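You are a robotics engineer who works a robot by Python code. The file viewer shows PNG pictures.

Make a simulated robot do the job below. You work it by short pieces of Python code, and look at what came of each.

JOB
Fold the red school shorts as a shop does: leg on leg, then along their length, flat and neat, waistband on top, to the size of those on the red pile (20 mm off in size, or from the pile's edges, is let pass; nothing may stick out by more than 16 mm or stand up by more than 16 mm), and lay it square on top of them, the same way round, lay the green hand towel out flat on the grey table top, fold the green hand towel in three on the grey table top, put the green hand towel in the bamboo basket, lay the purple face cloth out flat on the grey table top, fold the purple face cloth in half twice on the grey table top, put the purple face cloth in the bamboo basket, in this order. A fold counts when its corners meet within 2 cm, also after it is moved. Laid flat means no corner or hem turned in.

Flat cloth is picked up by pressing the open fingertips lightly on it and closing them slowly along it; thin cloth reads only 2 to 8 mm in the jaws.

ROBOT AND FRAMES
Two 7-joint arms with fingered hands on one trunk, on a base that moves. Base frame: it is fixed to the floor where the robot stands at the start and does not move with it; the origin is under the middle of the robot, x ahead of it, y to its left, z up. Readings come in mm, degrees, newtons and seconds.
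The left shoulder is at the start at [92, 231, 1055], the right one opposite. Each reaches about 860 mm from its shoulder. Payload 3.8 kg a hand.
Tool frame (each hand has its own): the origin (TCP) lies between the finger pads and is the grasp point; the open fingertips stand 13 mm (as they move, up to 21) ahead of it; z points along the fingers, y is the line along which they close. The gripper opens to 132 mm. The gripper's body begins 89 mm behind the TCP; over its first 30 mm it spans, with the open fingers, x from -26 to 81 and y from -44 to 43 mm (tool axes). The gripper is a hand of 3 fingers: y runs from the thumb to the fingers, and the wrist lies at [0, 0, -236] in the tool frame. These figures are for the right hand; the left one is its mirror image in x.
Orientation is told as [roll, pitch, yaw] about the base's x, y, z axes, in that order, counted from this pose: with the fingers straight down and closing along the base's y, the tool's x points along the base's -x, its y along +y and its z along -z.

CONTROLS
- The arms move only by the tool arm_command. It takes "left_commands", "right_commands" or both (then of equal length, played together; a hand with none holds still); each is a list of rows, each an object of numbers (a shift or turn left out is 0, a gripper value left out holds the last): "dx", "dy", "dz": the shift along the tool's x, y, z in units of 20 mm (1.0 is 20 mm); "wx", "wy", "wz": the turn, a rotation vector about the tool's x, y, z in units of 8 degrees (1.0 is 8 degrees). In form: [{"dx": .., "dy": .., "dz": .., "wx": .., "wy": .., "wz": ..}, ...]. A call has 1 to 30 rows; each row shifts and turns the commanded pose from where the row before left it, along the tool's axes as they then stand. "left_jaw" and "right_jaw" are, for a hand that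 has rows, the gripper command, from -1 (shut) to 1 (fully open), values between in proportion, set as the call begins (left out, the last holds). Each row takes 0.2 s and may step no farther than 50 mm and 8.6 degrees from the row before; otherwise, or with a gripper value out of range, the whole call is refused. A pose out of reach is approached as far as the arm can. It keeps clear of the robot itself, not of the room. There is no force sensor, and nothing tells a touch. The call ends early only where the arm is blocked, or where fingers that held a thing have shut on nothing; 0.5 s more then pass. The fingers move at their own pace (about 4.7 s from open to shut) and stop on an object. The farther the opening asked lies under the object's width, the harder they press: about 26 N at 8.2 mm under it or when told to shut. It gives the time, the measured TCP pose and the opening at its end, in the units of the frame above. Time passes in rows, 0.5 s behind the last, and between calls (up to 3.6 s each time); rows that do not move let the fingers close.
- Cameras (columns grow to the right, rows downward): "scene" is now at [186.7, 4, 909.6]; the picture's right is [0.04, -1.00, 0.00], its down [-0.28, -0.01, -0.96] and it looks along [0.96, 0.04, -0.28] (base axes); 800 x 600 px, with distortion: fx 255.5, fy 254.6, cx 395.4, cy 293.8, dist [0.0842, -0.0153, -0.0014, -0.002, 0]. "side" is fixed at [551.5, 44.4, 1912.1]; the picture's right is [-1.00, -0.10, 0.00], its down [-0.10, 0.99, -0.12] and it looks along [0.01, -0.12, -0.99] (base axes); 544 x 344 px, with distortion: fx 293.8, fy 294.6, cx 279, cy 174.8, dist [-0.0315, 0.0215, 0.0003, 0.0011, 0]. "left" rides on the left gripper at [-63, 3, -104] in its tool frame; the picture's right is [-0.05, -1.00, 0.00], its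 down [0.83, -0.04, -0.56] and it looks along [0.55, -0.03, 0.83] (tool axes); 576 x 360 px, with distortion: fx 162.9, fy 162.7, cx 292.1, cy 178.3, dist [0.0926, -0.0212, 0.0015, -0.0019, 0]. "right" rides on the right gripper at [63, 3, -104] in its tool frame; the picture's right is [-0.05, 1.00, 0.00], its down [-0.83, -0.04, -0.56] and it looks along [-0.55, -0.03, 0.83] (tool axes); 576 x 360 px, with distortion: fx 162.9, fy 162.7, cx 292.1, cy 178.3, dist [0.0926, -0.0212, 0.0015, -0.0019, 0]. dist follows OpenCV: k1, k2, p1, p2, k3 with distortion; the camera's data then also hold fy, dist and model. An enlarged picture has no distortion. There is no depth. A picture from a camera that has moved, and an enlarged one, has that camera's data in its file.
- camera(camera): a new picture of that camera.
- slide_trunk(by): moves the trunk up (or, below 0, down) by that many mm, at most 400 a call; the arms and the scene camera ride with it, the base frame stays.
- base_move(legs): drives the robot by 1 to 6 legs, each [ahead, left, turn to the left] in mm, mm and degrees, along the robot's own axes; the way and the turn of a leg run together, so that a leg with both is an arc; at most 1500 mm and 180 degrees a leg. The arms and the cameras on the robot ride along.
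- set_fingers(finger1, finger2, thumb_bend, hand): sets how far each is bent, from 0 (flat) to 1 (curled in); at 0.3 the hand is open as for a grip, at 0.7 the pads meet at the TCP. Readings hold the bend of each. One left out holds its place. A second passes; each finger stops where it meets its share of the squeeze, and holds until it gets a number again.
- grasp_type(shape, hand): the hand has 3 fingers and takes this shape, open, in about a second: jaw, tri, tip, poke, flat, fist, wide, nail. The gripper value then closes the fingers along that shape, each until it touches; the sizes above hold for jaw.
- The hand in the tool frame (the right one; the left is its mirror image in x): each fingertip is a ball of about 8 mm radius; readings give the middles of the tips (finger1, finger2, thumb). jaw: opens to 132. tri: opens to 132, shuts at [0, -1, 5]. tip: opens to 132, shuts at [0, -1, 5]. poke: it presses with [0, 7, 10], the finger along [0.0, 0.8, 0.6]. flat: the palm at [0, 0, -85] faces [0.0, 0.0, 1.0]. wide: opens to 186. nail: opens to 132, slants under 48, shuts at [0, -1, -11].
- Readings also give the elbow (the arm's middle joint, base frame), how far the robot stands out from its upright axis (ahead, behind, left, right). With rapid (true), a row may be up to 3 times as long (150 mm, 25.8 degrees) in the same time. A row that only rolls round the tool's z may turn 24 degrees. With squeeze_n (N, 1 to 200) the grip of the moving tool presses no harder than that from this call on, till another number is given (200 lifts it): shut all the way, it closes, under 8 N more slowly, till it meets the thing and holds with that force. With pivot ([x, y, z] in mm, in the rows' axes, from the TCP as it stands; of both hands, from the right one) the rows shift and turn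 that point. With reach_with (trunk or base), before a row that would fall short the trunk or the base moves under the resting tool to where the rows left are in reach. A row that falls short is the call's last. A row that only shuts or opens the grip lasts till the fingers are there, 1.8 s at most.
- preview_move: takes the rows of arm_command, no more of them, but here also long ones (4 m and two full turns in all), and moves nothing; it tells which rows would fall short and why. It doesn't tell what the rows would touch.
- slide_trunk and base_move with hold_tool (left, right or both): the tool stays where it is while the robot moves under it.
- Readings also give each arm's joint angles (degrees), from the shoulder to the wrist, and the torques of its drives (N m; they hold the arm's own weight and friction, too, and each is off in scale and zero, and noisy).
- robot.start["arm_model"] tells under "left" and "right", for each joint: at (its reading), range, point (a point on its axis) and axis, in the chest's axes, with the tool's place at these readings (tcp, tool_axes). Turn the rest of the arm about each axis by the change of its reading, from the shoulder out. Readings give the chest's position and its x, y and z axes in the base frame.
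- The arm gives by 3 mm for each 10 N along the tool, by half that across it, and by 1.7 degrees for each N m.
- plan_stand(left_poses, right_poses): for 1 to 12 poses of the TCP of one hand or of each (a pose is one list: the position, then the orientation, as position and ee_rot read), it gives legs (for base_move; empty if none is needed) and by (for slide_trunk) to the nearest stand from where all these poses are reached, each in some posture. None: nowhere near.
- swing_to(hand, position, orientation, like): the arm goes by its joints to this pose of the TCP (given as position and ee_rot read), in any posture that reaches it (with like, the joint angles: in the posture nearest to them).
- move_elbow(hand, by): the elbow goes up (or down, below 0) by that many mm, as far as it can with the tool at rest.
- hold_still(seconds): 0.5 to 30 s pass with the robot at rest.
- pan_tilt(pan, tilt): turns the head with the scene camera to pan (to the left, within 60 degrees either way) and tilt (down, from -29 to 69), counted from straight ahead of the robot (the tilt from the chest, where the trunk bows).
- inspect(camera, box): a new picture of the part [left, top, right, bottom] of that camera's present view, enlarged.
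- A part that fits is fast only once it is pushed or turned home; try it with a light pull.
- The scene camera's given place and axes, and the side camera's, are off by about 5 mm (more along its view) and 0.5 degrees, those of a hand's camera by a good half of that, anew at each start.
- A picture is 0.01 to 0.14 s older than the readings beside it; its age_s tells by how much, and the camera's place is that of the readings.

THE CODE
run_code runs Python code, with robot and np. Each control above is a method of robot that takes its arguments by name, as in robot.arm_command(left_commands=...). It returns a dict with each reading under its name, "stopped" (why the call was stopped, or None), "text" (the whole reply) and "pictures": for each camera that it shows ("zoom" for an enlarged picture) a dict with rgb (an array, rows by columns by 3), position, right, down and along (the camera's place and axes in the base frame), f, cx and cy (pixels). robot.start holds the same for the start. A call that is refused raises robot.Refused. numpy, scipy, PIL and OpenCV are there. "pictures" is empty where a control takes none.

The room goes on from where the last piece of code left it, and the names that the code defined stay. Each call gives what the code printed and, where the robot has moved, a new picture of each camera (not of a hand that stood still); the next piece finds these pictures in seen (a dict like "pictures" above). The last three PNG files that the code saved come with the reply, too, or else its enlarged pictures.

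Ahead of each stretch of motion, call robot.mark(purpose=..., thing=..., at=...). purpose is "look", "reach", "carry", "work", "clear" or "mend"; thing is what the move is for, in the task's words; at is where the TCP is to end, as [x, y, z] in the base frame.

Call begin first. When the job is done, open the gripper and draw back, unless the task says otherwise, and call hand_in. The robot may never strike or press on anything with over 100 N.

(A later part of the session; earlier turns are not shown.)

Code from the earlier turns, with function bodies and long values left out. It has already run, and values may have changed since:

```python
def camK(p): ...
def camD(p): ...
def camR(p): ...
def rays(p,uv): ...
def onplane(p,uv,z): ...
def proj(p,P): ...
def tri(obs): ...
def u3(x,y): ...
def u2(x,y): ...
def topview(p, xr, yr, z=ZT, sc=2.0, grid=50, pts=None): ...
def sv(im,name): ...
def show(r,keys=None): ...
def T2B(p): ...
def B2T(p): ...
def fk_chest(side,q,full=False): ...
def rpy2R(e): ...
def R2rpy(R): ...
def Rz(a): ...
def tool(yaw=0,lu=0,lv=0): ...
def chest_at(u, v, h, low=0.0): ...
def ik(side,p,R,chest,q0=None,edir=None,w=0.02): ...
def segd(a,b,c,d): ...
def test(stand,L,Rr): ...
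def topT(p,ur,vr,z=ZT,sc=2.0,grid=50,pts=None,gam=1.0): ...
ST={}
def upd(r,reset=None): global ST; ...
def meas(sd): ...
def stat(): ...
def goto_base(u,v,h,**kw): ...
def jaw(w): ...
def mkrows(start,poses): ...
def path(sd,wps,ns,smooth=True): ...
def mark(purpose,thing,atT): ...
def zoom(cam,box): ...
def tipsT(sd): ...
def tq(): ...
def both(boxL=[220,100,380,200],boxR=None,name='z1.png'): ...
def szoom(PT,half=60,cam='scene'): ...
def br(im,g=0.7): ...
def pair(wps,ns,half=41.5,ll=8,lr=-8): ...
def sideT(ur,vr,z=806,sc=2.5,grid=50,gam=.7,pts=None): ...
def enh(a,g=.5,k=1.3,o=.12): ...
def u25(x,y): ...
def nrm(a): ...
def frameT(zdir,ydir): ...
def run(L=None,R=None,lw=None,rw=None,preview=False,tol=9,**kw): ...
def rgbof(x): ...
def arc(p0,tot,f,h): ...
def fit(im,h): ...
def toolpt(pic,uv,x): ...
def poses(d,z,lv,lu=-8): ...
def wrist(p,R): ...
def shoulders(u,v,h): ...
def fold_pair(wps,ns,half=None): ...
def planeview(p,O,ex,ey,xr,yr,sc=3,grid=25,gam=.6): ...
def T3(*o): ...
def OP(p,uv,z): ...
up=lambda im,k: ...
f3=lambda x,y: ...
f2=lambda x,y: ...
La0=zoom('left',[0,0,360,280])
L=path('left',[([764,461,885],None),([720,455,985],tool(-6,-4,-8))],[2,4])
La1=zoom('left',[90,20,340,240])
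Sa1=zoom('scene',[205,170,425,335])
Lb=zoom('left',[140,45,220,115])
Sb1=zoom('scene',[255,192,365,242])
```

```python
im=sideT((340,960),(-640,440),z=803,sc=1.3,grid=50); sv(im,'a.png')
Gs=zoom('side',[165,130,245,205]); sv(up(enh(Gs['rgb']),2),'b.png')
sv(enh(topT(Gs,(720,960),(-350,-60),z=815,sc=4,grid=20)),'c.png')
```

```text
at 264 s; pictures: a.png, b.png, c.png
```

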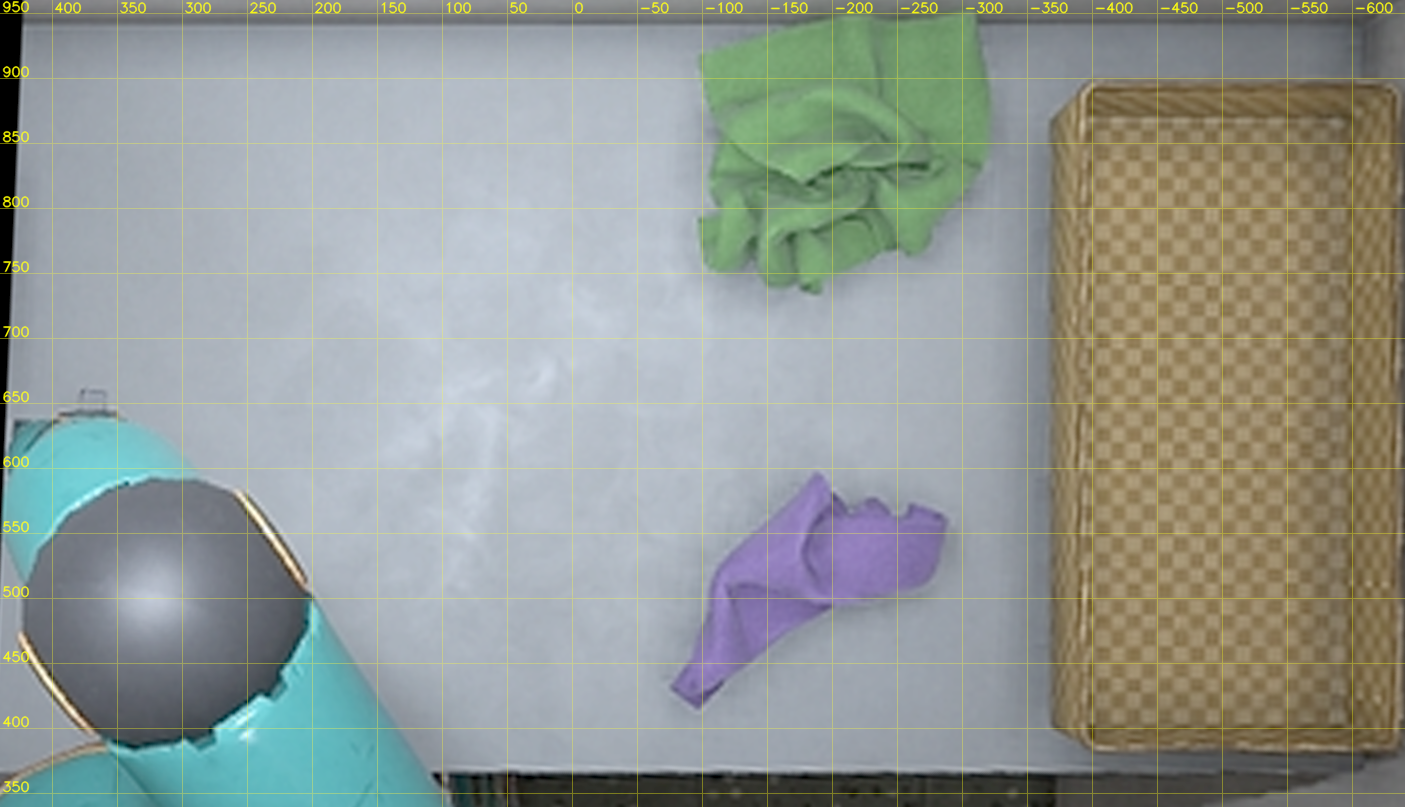

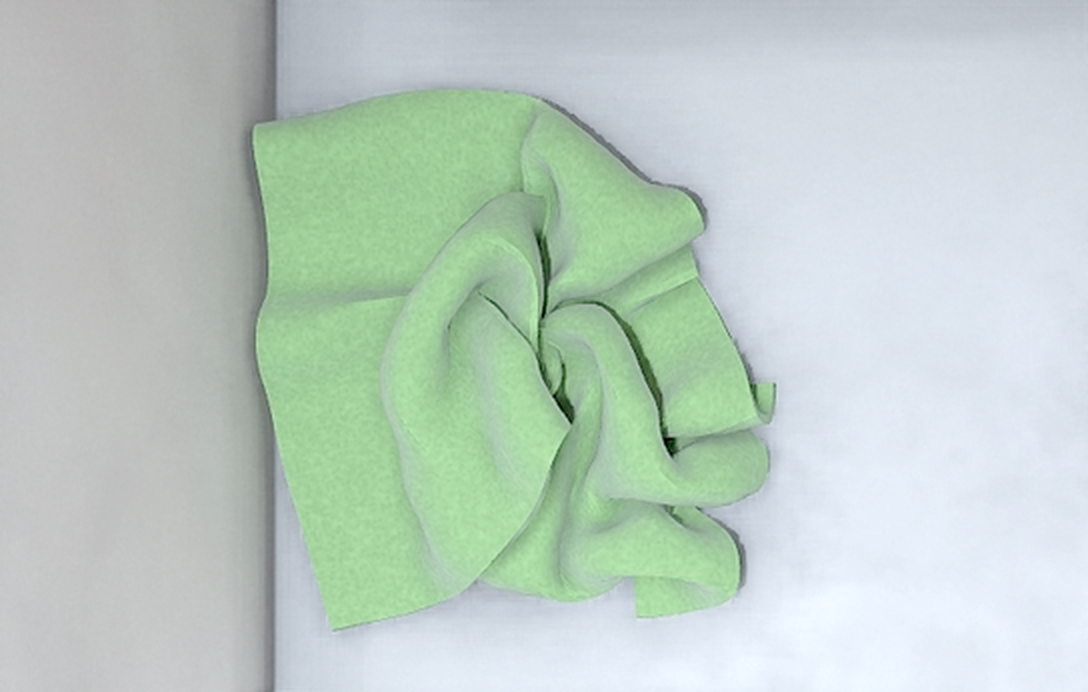

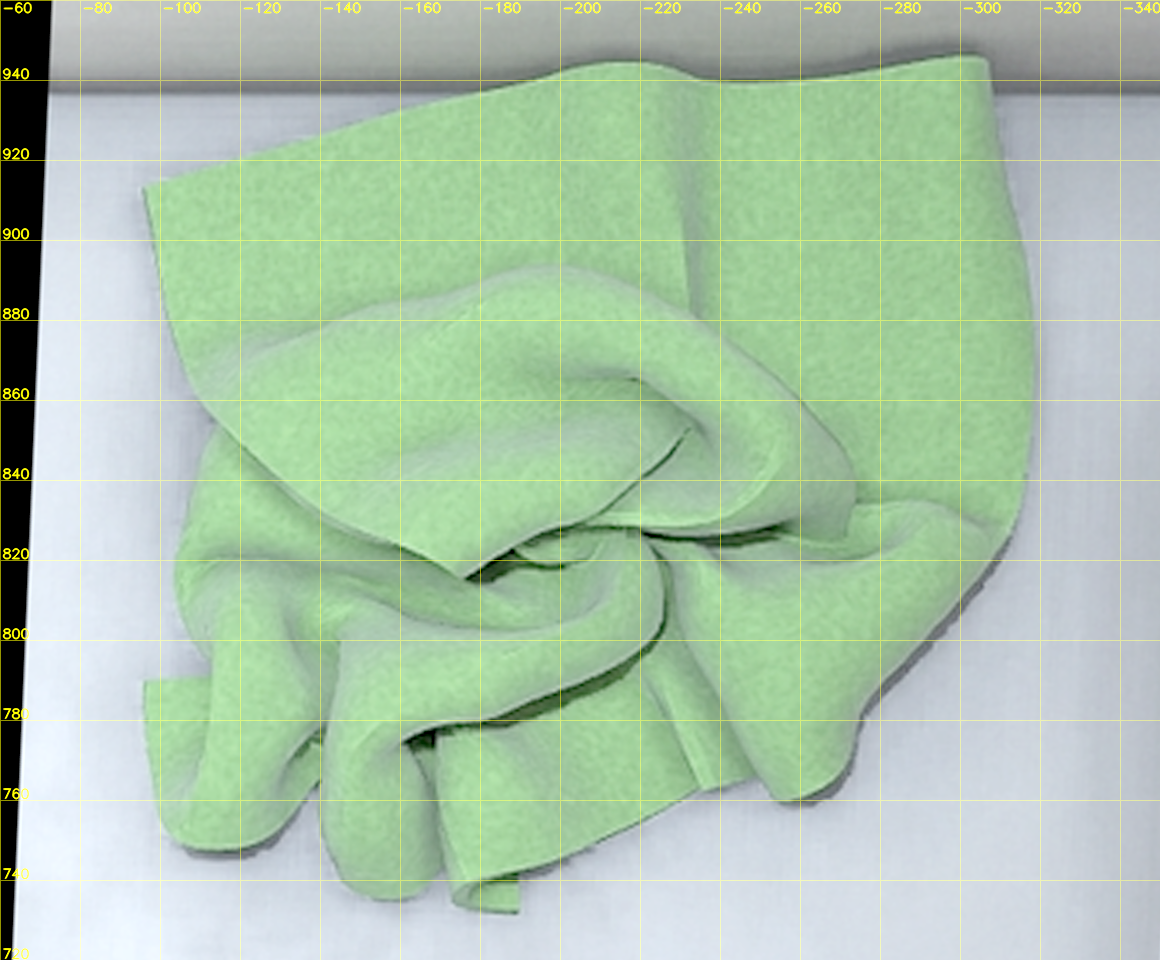

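```python
def robot_pose():
    x,y,h=ST['robot x, y, heading']; p=B2T([x,y,0]); return p[0],p[1],h-8
def rel2T(x,y,z,stand=None):
    u,v,h=stand or robot_pose(); return np.array([u,v,0])+Rz(h)@np.array([x,y,0.])+[0,0,z]
def base_via(wps,**kw):
    x,y,h0=ST['robot x, y, heading']; cur=np.array([x,y,0.]); legs=[]
    for u,v,h in wps:
        tgt=T2B([u,v,0]); d=Rz(-h0)@(tgt-cur); th=np.radians(h+8-h0)
        if abs(th)>1e-4:
            M=np.array([[np.sin(th),-(1-np.cos(th))],[1-np.cos(th),np.sin(th)]])/th; a=np.linalg.solve(M,d[:2])
        else: a=d[:2]
        legs.append([float(a[0]),float(a[1]),float(np.degrees(th))]); cur=tgt; h0=h+8
    r=robot.base_move(legs=legs,**kw); upd(r,reset=('left','right')); return r
h=robot_pose()[2]
mark('reach','green hand towel',[880,-118,825])
L=path('left',[(rel2T(530,100,985),Rz(h)@tool(40,-10,2)),(rel2T(560,55,950),Rz(h)@tool(94,-20,3))],[7,7])
R=path('right',[(rel2T(480,-80,940),Rz(h)@tool(40,-14,-12)),(rel2T(580,-125,950),Rz(h)@tool(94,-20,-3))],[7,7])
run(L,R,lw=8,rw=8); stat()
print(ST['stands out'])
```

```text
left T [772.6 391.6 950.1] rpyT [-19.6   4.2 103.3] w 8.2 err [1.4 0.7 0.1] elbow [ 508.  611. 1253.] q [105.  42. -94.  90. -96.  63.  77.]
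right T [822.8 215.5 950.5] rpyT [-20.1  -1.4 104.2] w 7.1 err [ 0.9 -1.6  0.5] elbow [ 597.  -25. 1317.] q [ 118.   46. -119.   90.  100.  -45. -120.]
robot T [229.  240.5] 9.9 chest z 1177.5 t 267.1 stopped None
[630.0, 280.0, 390.0, 400.0]
at 267 s; pictures: scene, right, left, side
```

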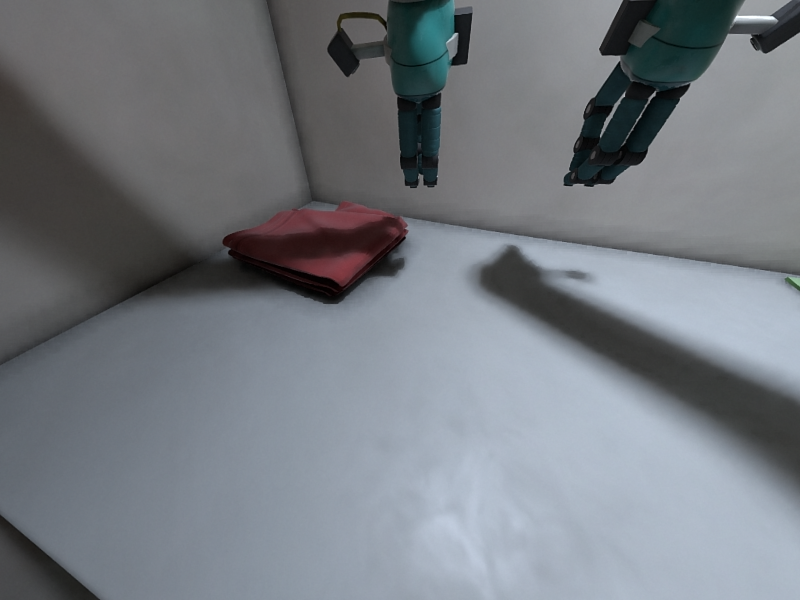

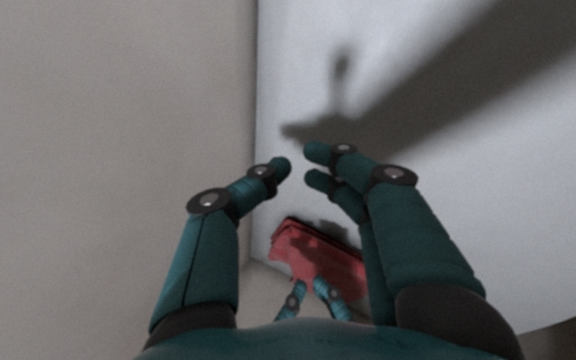

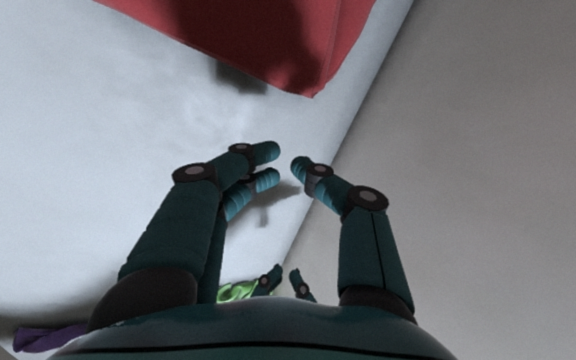

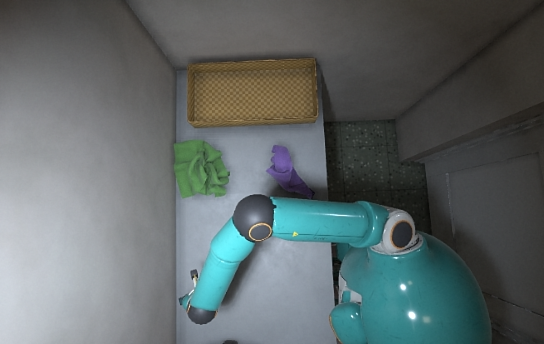

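```python
r=base_via([(226,50,4),(226,-140,-2)]); print(r['stopped']); stat()
r=robot.pan_tilt(pan=0,tilt=34); upd(r)
Gc=zoom('scene',[330,210,560,370]); sv(br(Gc['rgb']),'a.png')
both([60,20,520,300],name='b.png')
```

```text
None
left T [ 785.9 -109.8  949.8] rpyT [-19.6   4.2  90.6] w 8.2 err [0. 0. 0.] elbow [ 576.  163. 1253.] q [105.  42. -94.  90. -96.  63.  77.]
right T [ 796.3 -292.4  950.2] rpyT [-20.1  -1.5  91.5] w 7.1 err [0. 0. 0.] elbow [ 524. -479. 1317.] q [ 118.   46. -119.   90.  100.  -45. -120.]
robot T [ 219.4 -137.9] -2.7 chest z 1177.5 t 271.6 stopped None
at 273 s; pictures: scene, right, left, side, a.png, b.png
```

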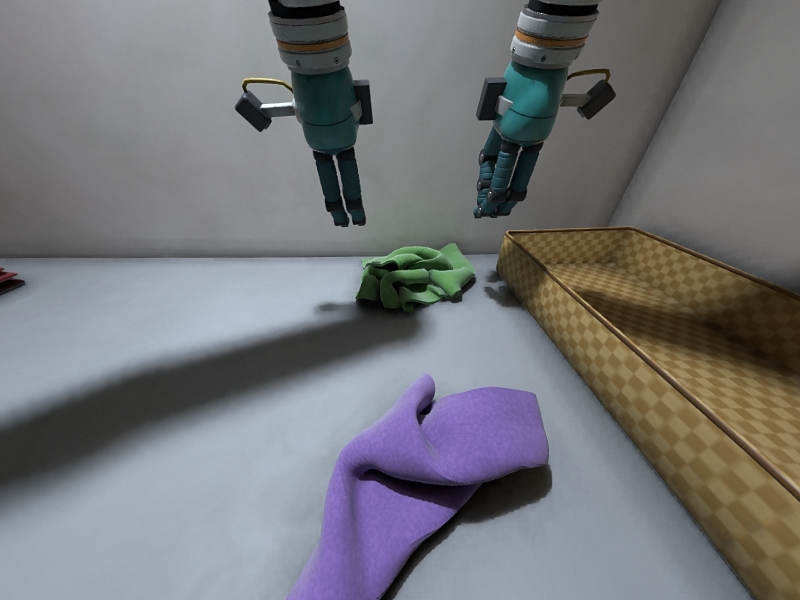

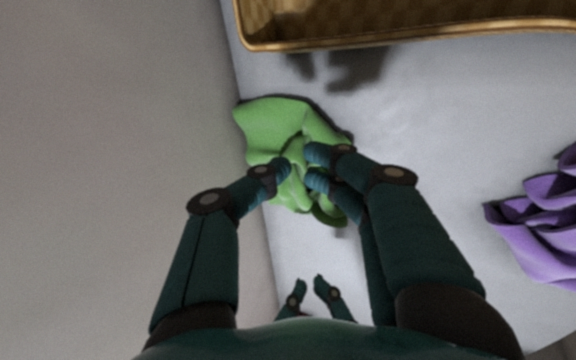

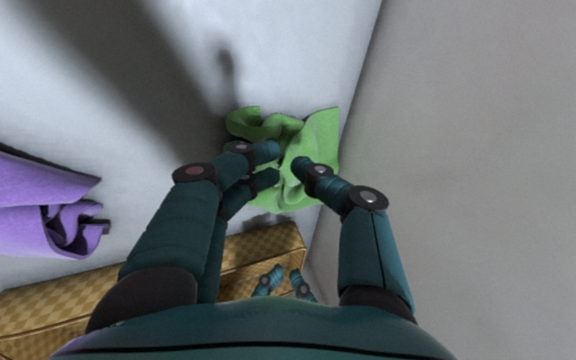

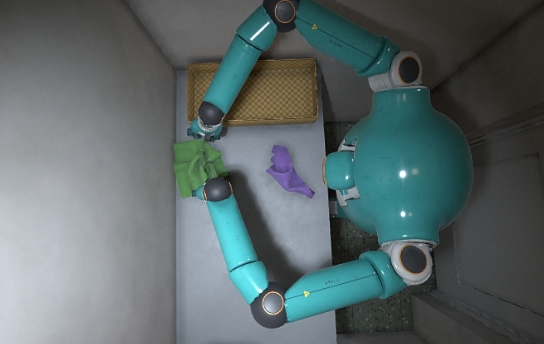

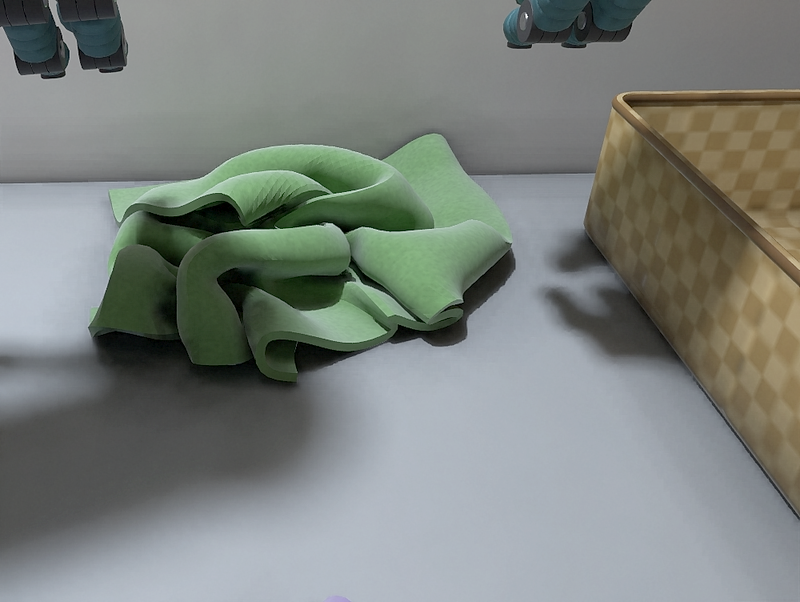

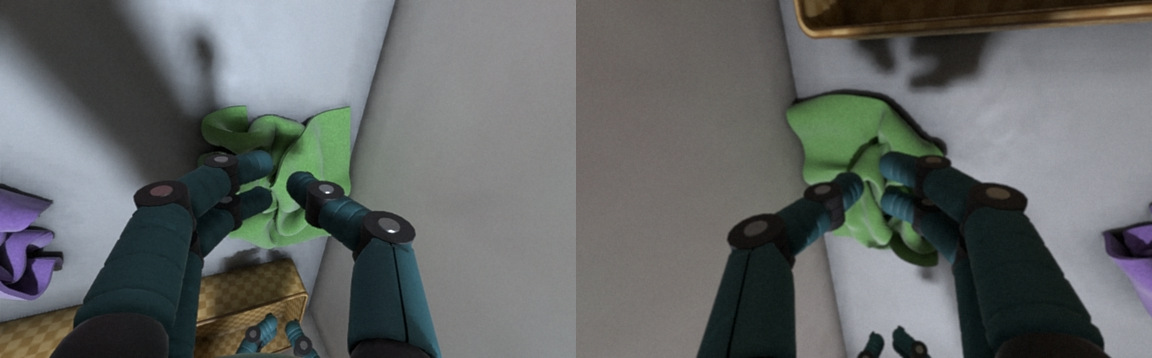

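```python
Lg=zoom('left',[210,85,370,215]); Rg=zoom('right',[210,10,400,200])
sv(np.hstack([up(enh(Lg['rgb']),2),up(enh(Rg['rgb']),2)]),'a.png'); print(Lg['rgb'].shape,Rg['rgb'].shape)
Bk=zoom('side',[180,50,330,135]); sv(up(Bk['rgb'],2),'b.png')
Bs=zoom('scene',[480,200,800,540]); sv(br(Bs['rgb']),'c.png')
```

```text
(358, 576, 3) (358, 576, 3)
at 273 s; pictures: b.png, c.png
```

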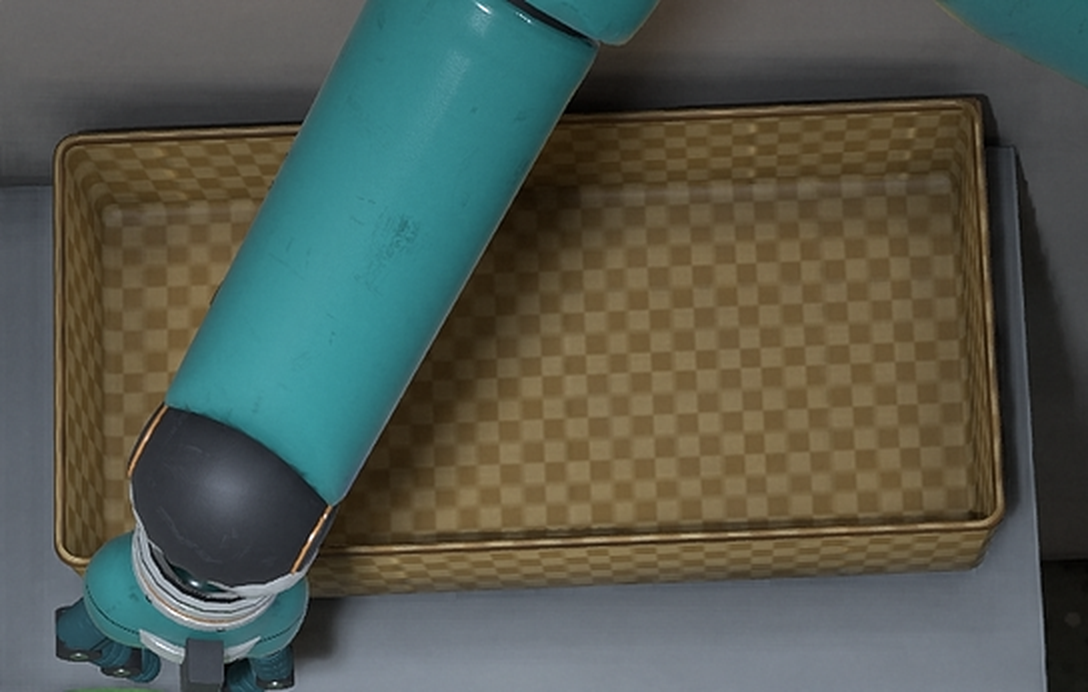

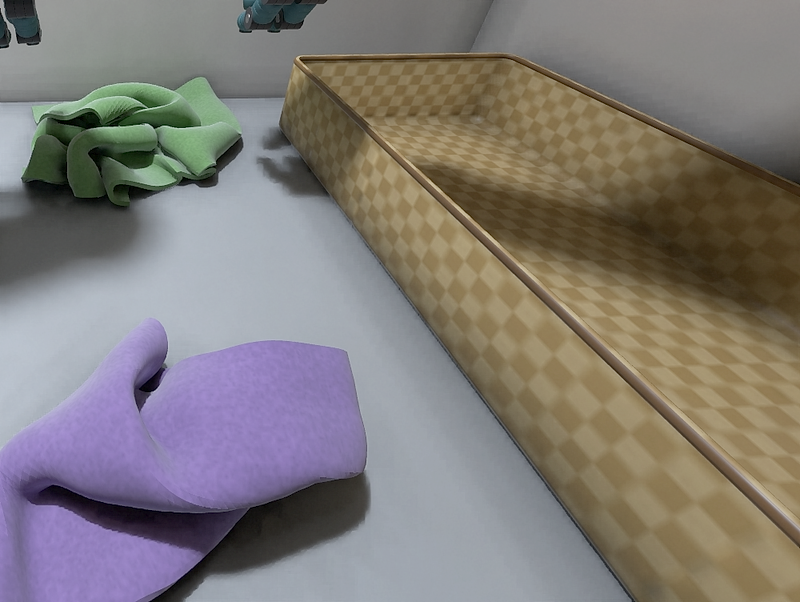

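```python
print('rim far left',T3((Bs,(297,58)),(Bk,f2(60,556))),'rim far right',T3((Bs,(505,55)),(Bk,f2(62,142))))
print('foot',OP(Bs,[[281,128],[635,600]],799.5))
print('B',T3((Gc,(440,135)),(Gs,f2(257,126))),'A',T3((Gc,(109,191)),(Gs,f2(332,628))))
sv(np.hstack([up(enh(Lg['rgb']),2),up(enh(Rg['rgb']),2)]),'a.png')
a=topT(Lg,(800,960),(-200,-60),z=804,sc=4,grid=20,gam=.7); b=topT(Rg,(800,960),(-380,-220),z=806,sc=4,grid=20,gam=.7)
sv(np.hstack([a,b]),'b.png'); print(B2T(Lg['position']),B2T(Rg['position']))
```

```text
rim far left (array([ 871., -373.,  875.]), [1.4, 1.4]) rim far right (array([ 870., -592.,  875.]), [0.4, 0.4])
foot [[ 862.7 -371.3  799.5]
 [ 471.  -368.4  799.5]]
B (array([ 940., -302.,  827.]), [0.6, 0.6]) A (array([917., -97., 804.]), [0.4, 0.4])
[ 747.5  -40.1 1042.4] [ 759.5 -358.6 1045.6]
at 273 s; pictures: b.png
```

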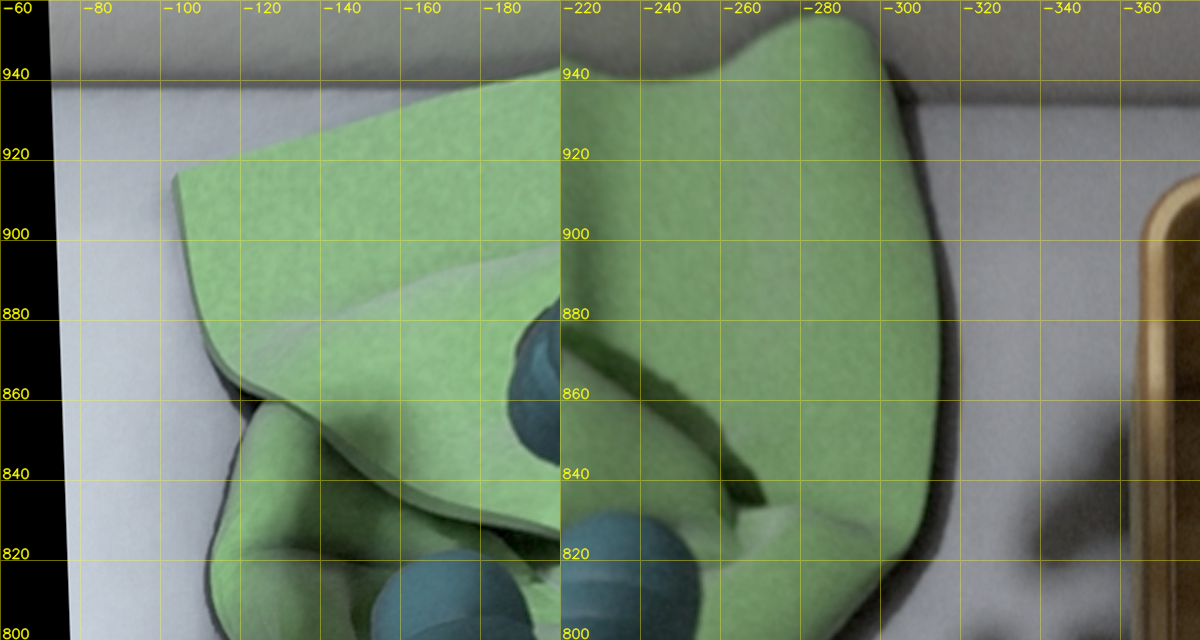

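```python
mark('reach','green hand towel',[863,-275,818])
r=robot.slide_trunk(by=-65); upd(r,reset=('left','right')); stat()
def ftcp(F,yaw,lu,lv,w):
    R=tool(yaw,lu,lv); return (np.array(F,float)-B2T(R@np.array([0,(w+16)/2,5.])),R)
L=path('left',[([850,-122,885],tool(98,-20,1)),ftcp([885,-127,838],100,-20,0,8),ftcp([884,-127,813.5],100,-20,0,8)],[3,2,2])
R=path('right',[([860,-285,885],tool(92,-20,0)),ftcp([892,-282,840],92,-20,0,8),ftcp([892,-282,811.5],92,-20,0,8)],[3,2,2])
run(L,R); stat(); print(tipsT('left').round(1), tipsT('right').round(1))
both([170,60,420,215],name='a.png')
```

```text
left T [ 785.9 -109.4  887.2] rpyT [-19.9   4.4  90.4] w 8.2 err [0. 0. 0.] elbow [ 616.  192. 1101.] q [ 101.   47.  -69.  101. -111.   84.   80.]
right T [ 796.4 -291.9  887.6] rpyT [-20.2  -1.7  91.5] w 7.1 err [0. 0. 0.] elbow [ 557. -554. 1129.] q [ 103.   58.  -75.  102.   74.  -76. -114.]
robot T [ 219.4 -138.1] -2.7 chest z 1110.6 t 274.1 stopped None
left T [ 891.9 -125.8  823.5] rpyT [-19.5   3.5  99.2] w 8.2 err [-1.5 -0.9  1.3] elbow [ 628.  108. 1070.] q [ 100.   31.  -72.   65. -114.   76.   70.]
right T [ 900.1 -282.5  821.9] rpyT [-20.2   0.9  91.7] w 7.6 err [-1.4 -0.9  1.6] elbow [ 594. -472. 1084.] q [ 100.   41.  -76.   68.   72.  -69. -132.]
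robot T [ 219.3 -138.1] -2.7 chest z 1110.7 t 275.9 stopped None
[[ 883.1 -116.4  815.8]
 [ 885.8 -138.9  817.1]
 [ 905.5 -123.6  823.9]] [[ 892.8 -294.7  815.2]
 [ 892.  -271.3  814.7]
 [ 914.2 -281.8  822.2]]
at 276 s; pictures: scene, right, left, side, a.png
```

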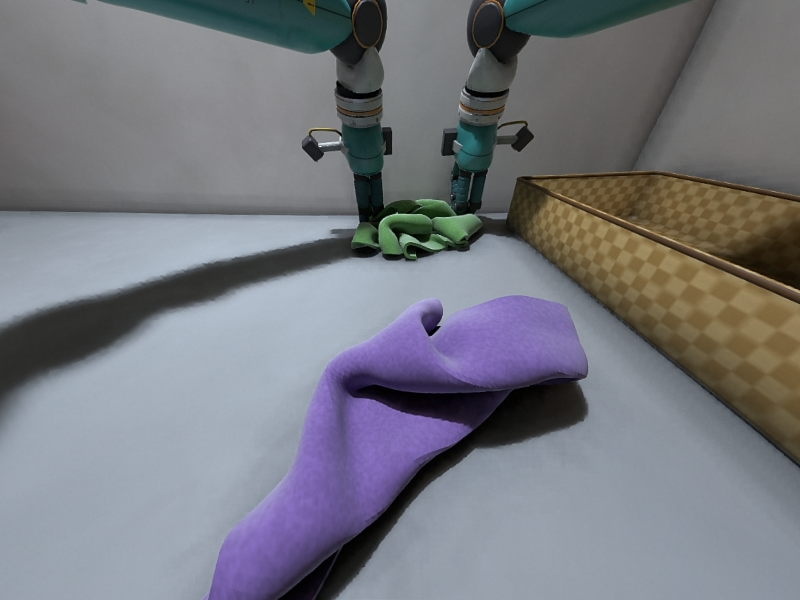

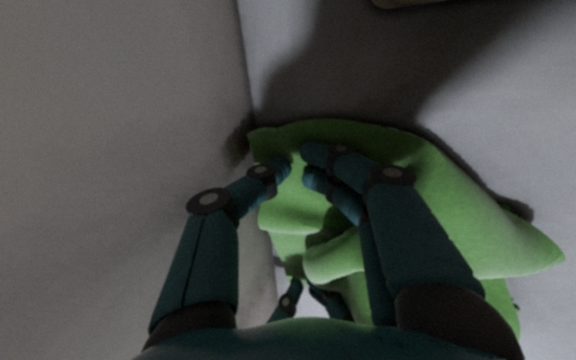

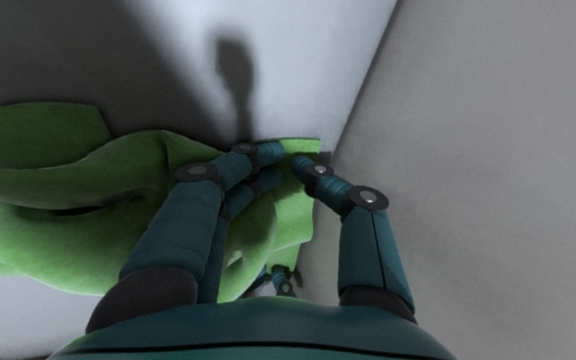

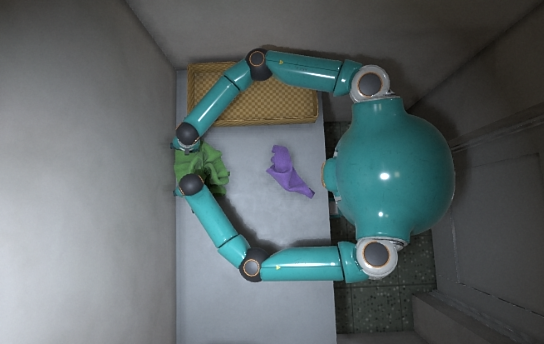

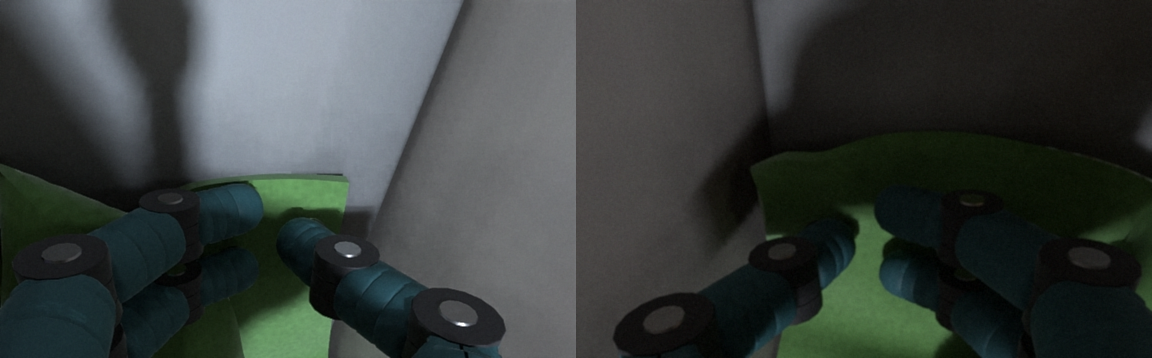

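```python
L=path('left',[ftcp([852,-118,815],98,-13,0,22),ftcp([822,-110,816.5],96,3.5,0,40)],[4,6])
R=path('right',[ftcp([852,-281,813.5],92,-13,0,24),ftcp([816,-279,815],91,3.5,0,52)],[4,6])
run(L,R,preview=True)
run(L,R,lw=40,rw=52,squeeze_n=200); stat(); print(tipsT('left').round(1), tipsT('right').round(1))
both([190,70,400,200],name='a.png')
sv(br(zoom('scene',[310,150,520,290])['rgb']),'b.png')
```

```text
left_commands 10 rows, max step 8 mm 2.8 deg
right_commands 10 rows, max step 9 mm 2.8 deg
every row is in reach
left fingertips at the last pose, as now bent (base frame): [[844.0, 22.0, 814.0], [849.0, -2.0, 813.0], [869.0, 15.0, 812.0]]
right fingertips at the last pose, as now bent (base frame): [[874.0, -171.0, 812.0], [869.0, -147.0, 812.0], [893.0, -156.0, 810.0]]
left T [ 851.1 -108.5  821.3] rpyT [ 3.2 -0.1 96.3] w 40.4 err [ 1.  -1.4  1.5] elbow [ 629.   75. 1074.] q [102.  26. -68.  46. -97.  90.  50.]
right T [ 850.7 -279.6  818.2] rpyT [ 3.7  0.4 91.1] w 52.8 err [ 0.4 -1.2  0.3] elbow [ 606. -420. 1085.] q [ 103.   32.  -75.   47.   90.  -88. -147.]
robot T [ 219.4 -138.1] -2.7 chest z 1110.3 t 278.4 stopped None
[[ 820.1  -99.5  816.6]
 [ 823.2 -123.8  816.4]
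 [ 879.7 -105.5  815.7]] [[ 814.7 -292.9  814.8]
 [ 815.9 -268.5  815.2]
 [ 885.1 -278.6  812.4]]
at 278 s; pictures: scene, right, left, side, a.png, b.png
```

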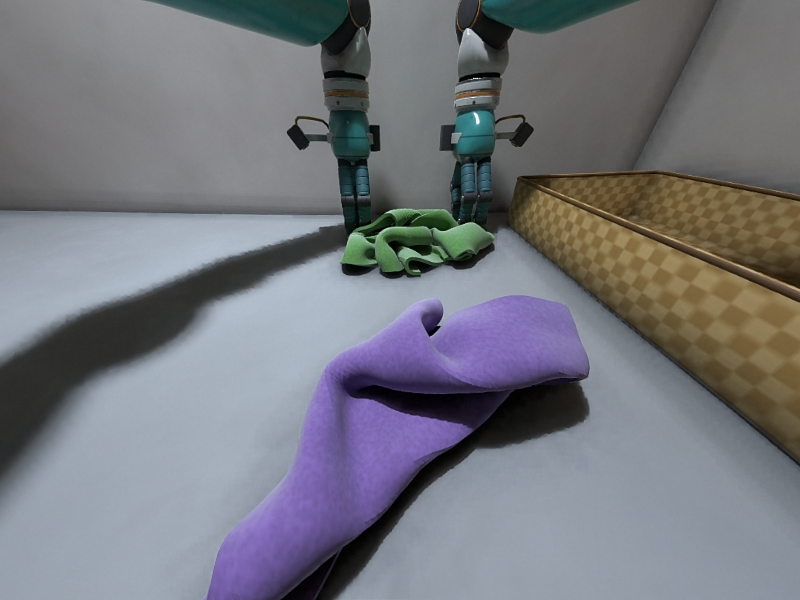

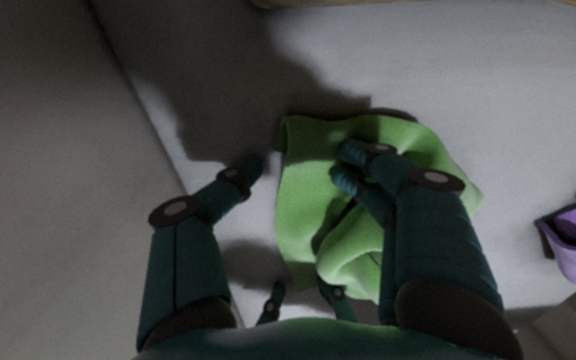

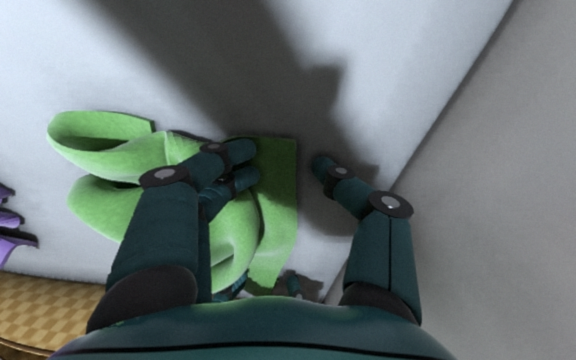

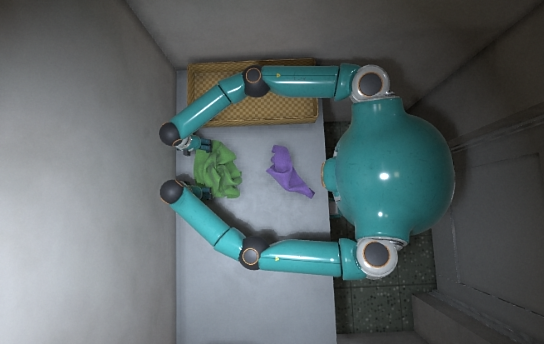

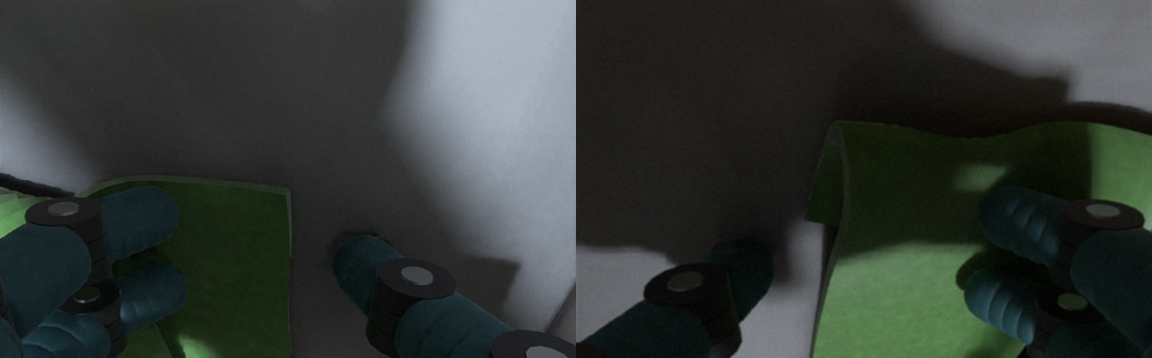

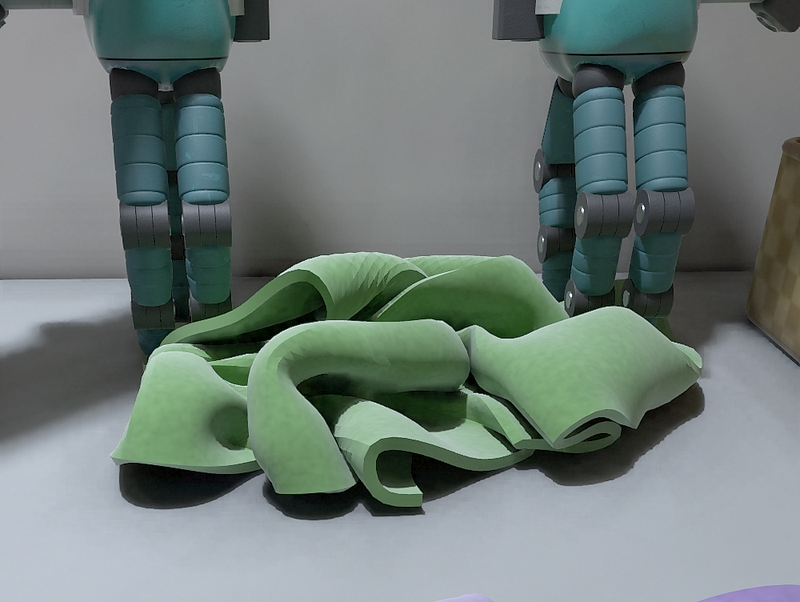

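```python
L=path('left',[([836,-108.5,819.5],tool(96,2.5,0))],[10]); R=path('right',[([831,-276,817.5],tool(94,2.5,0))],[10])
run(L,R,lw=1,rw=1,squeeze_n=14); stat(); print(tipsT('left').round(1), tipsT('right').round(1))
a=enh(zoom('left',[225,105,365,195])['rgb']); b=enh(zoom('right',[225,105,365,195])['rgb'])
sv(np.hstack([a,b]),'a.png')
```

```text
left T [ 836.3 -108.9  821. ] rpyT [ 2.6 -0.3 96.2] w 0.0 err [ 0.3 -0.4  1.5] elbow [ 628.   93. 1071.] q [101.  29. -68.  54. -97.  90.  54.]
right T [ 830.9 -276.6  819.4] rpyT [ 2.8 -0.1 93.7] w 0.0 err [-0.1 -0.6  1.9] elbow [ 601. -448. 1085.] q [ 102.   36.  -74.   58.   89.  -87. -143.]
robot T [ 219.4 -138.1] -2.7 chest z 1110.8 t 280.9 stopped None
[[ 828.   -97.1  816. ]
 [ 829.2 -122.6  816.4]
 [ 843.  -108.2  815.1]] [[ 819.4 -289.6  815.7]
 [ 821.1 -264.9  812.9]
 [ 838.4 -276.7  814.1]]
at 281 s; pictures: scene, right, left, side, a.png
```

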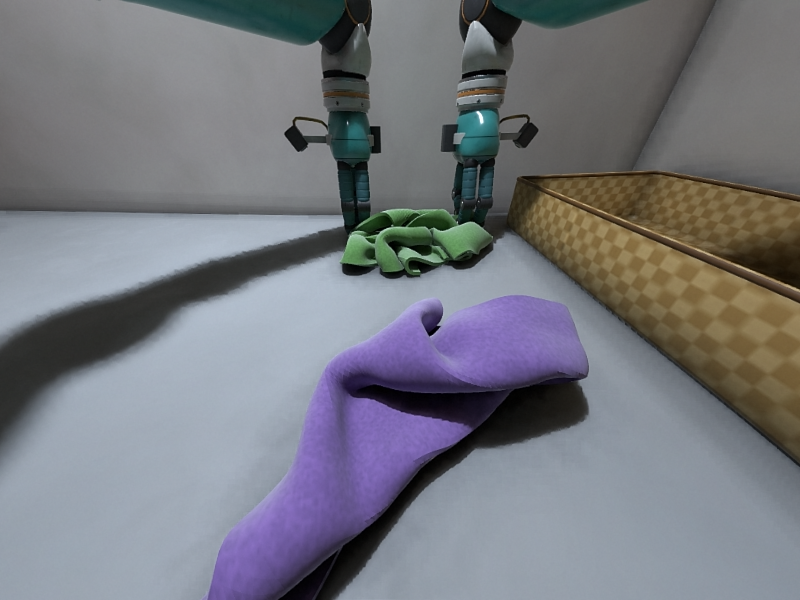

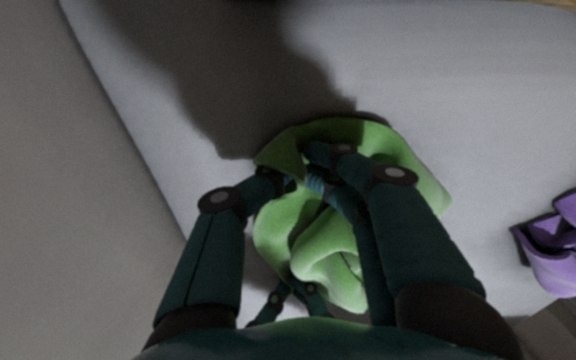

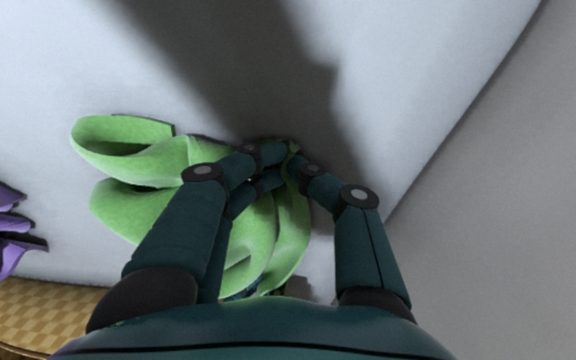

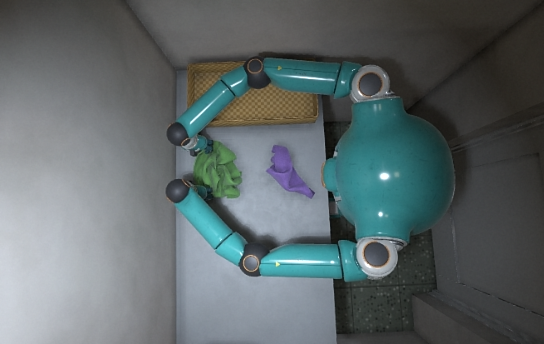

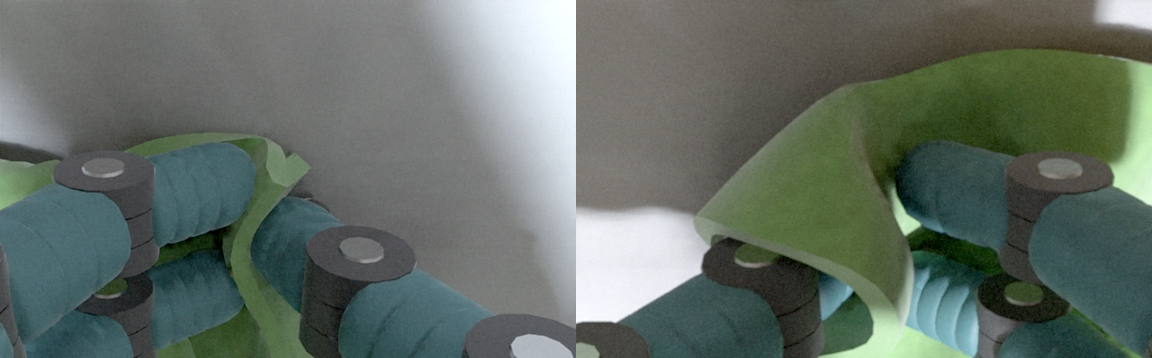

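```python
mark('carry','green hand towel',[820,30,826])
def tow(u,v,z,lu,half,yaw=90,lv=0):
    return ([u,v+half,z],tool(yaw,lu,lv)),([u,v-half,z],tool(yaw,lu,-lv))
def towpath(ws,ns):
    P=[tow(*w) for w in ws]; return path('left',[p[0] for p in P],ns),path('right',[p[1] for p in P],ns)
L,R=towpath([(825,-190,865,-3,85,94),(800,-165,1000,-14,86,92),(785,-125,1130,-22,86,90),(780,-100,1215,-25,86,90)],[3,5,5,4])
run(L,R); stat()
sv(br(zoom('scene',[200,0,600,300])['rgb']),'b.png'); both([150,40,440,220],name='a.png')
```

```text
left T [ 781.3  -15.7 1213. ] rpyT [-24.7  -0.1  90. ] w 0.0 err [ 1.3 -1.7 -2. ] elbow [ 556.  218. 1290.] q [137.  61. -68.  87. -84. 104.  59.]
right T [ 780.9 -185.1 1212.1] rpyT [-24.9   0.4  90.1] w 0.0 err [ 0.9  0.9 -2.9] elbow [ 558. -423. 1296.] q [ 139.   42.  -67.   74.   92. -103. -119.]
robot T [ 219.4 -138.1] -2.7 chest z 1110.4 t 285.1 stopped None
at 287 s; pictures: scene, right, left, side, b.png, a.png
```

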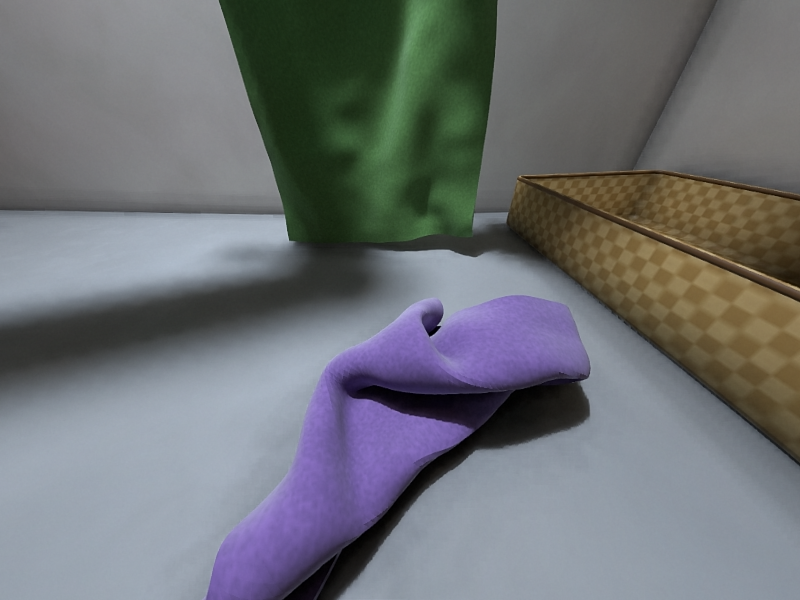

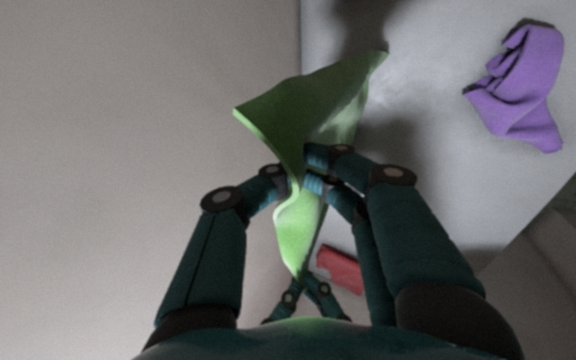

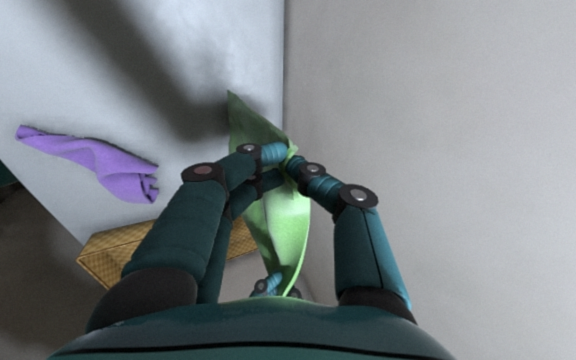

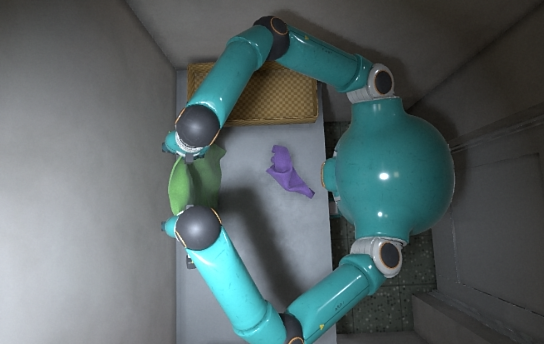

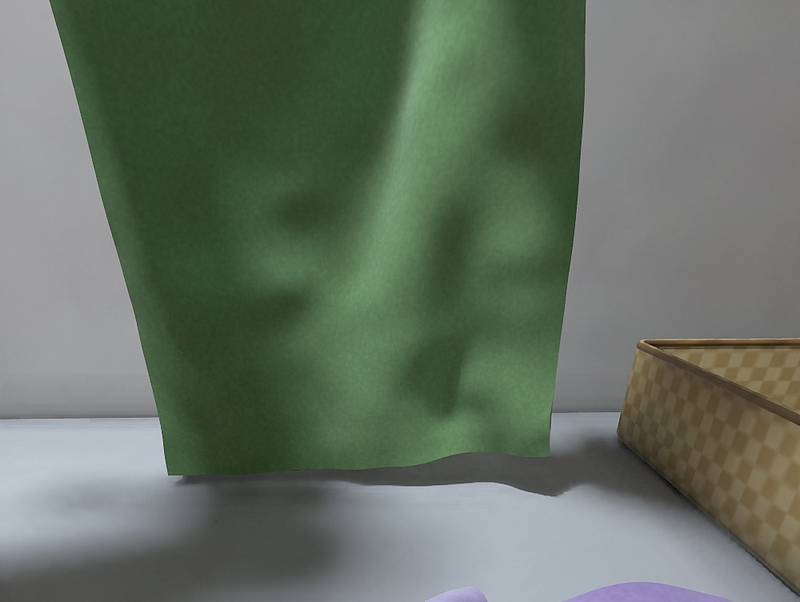

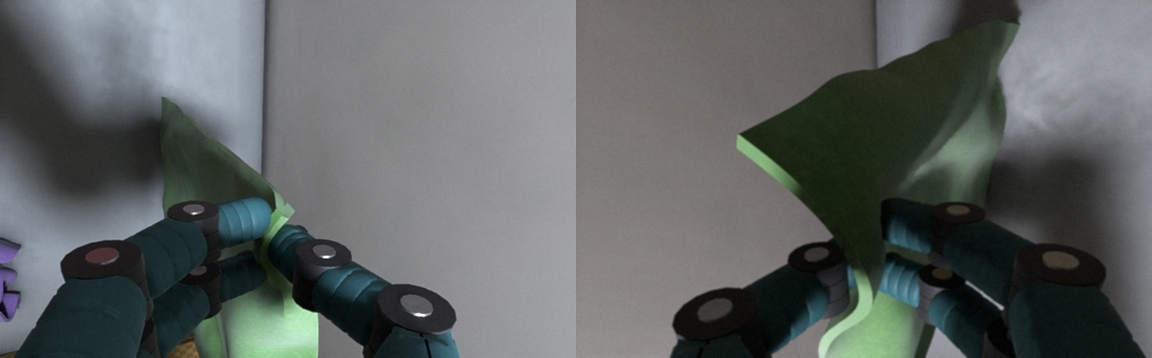

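```python
Sg=zoom('scene',[200,0,600,300]); Lh=zoom('left',[150,40,440,220]); Rh=zoom('right',[150,40,440,220])
bl=T3((Sg,(168,475)),(Lh,(162,97))); brr=T3((Sg,(550,456)),(Rh,(443,24))); print(bl,brr,np.linalg.norm(bl[0]-brr[0]))
Tg=zoom('side',[150,120,250,240]); sv(up(Tg['rgb'],2),'a.png')
sv(planeview(Sg,[790,0,0],[0,-1,0],[0,0,1],(-50,280),(790,1130),sc=2.5),'b.png')
```

```text
(array([798.,  -5., 801.]), [7.0, 7.0]) (array([ 762., -269.,  824.]), [6.9, 6.9]) 267.4341040331244
at 292 s; pictures: a.png, b.png
```

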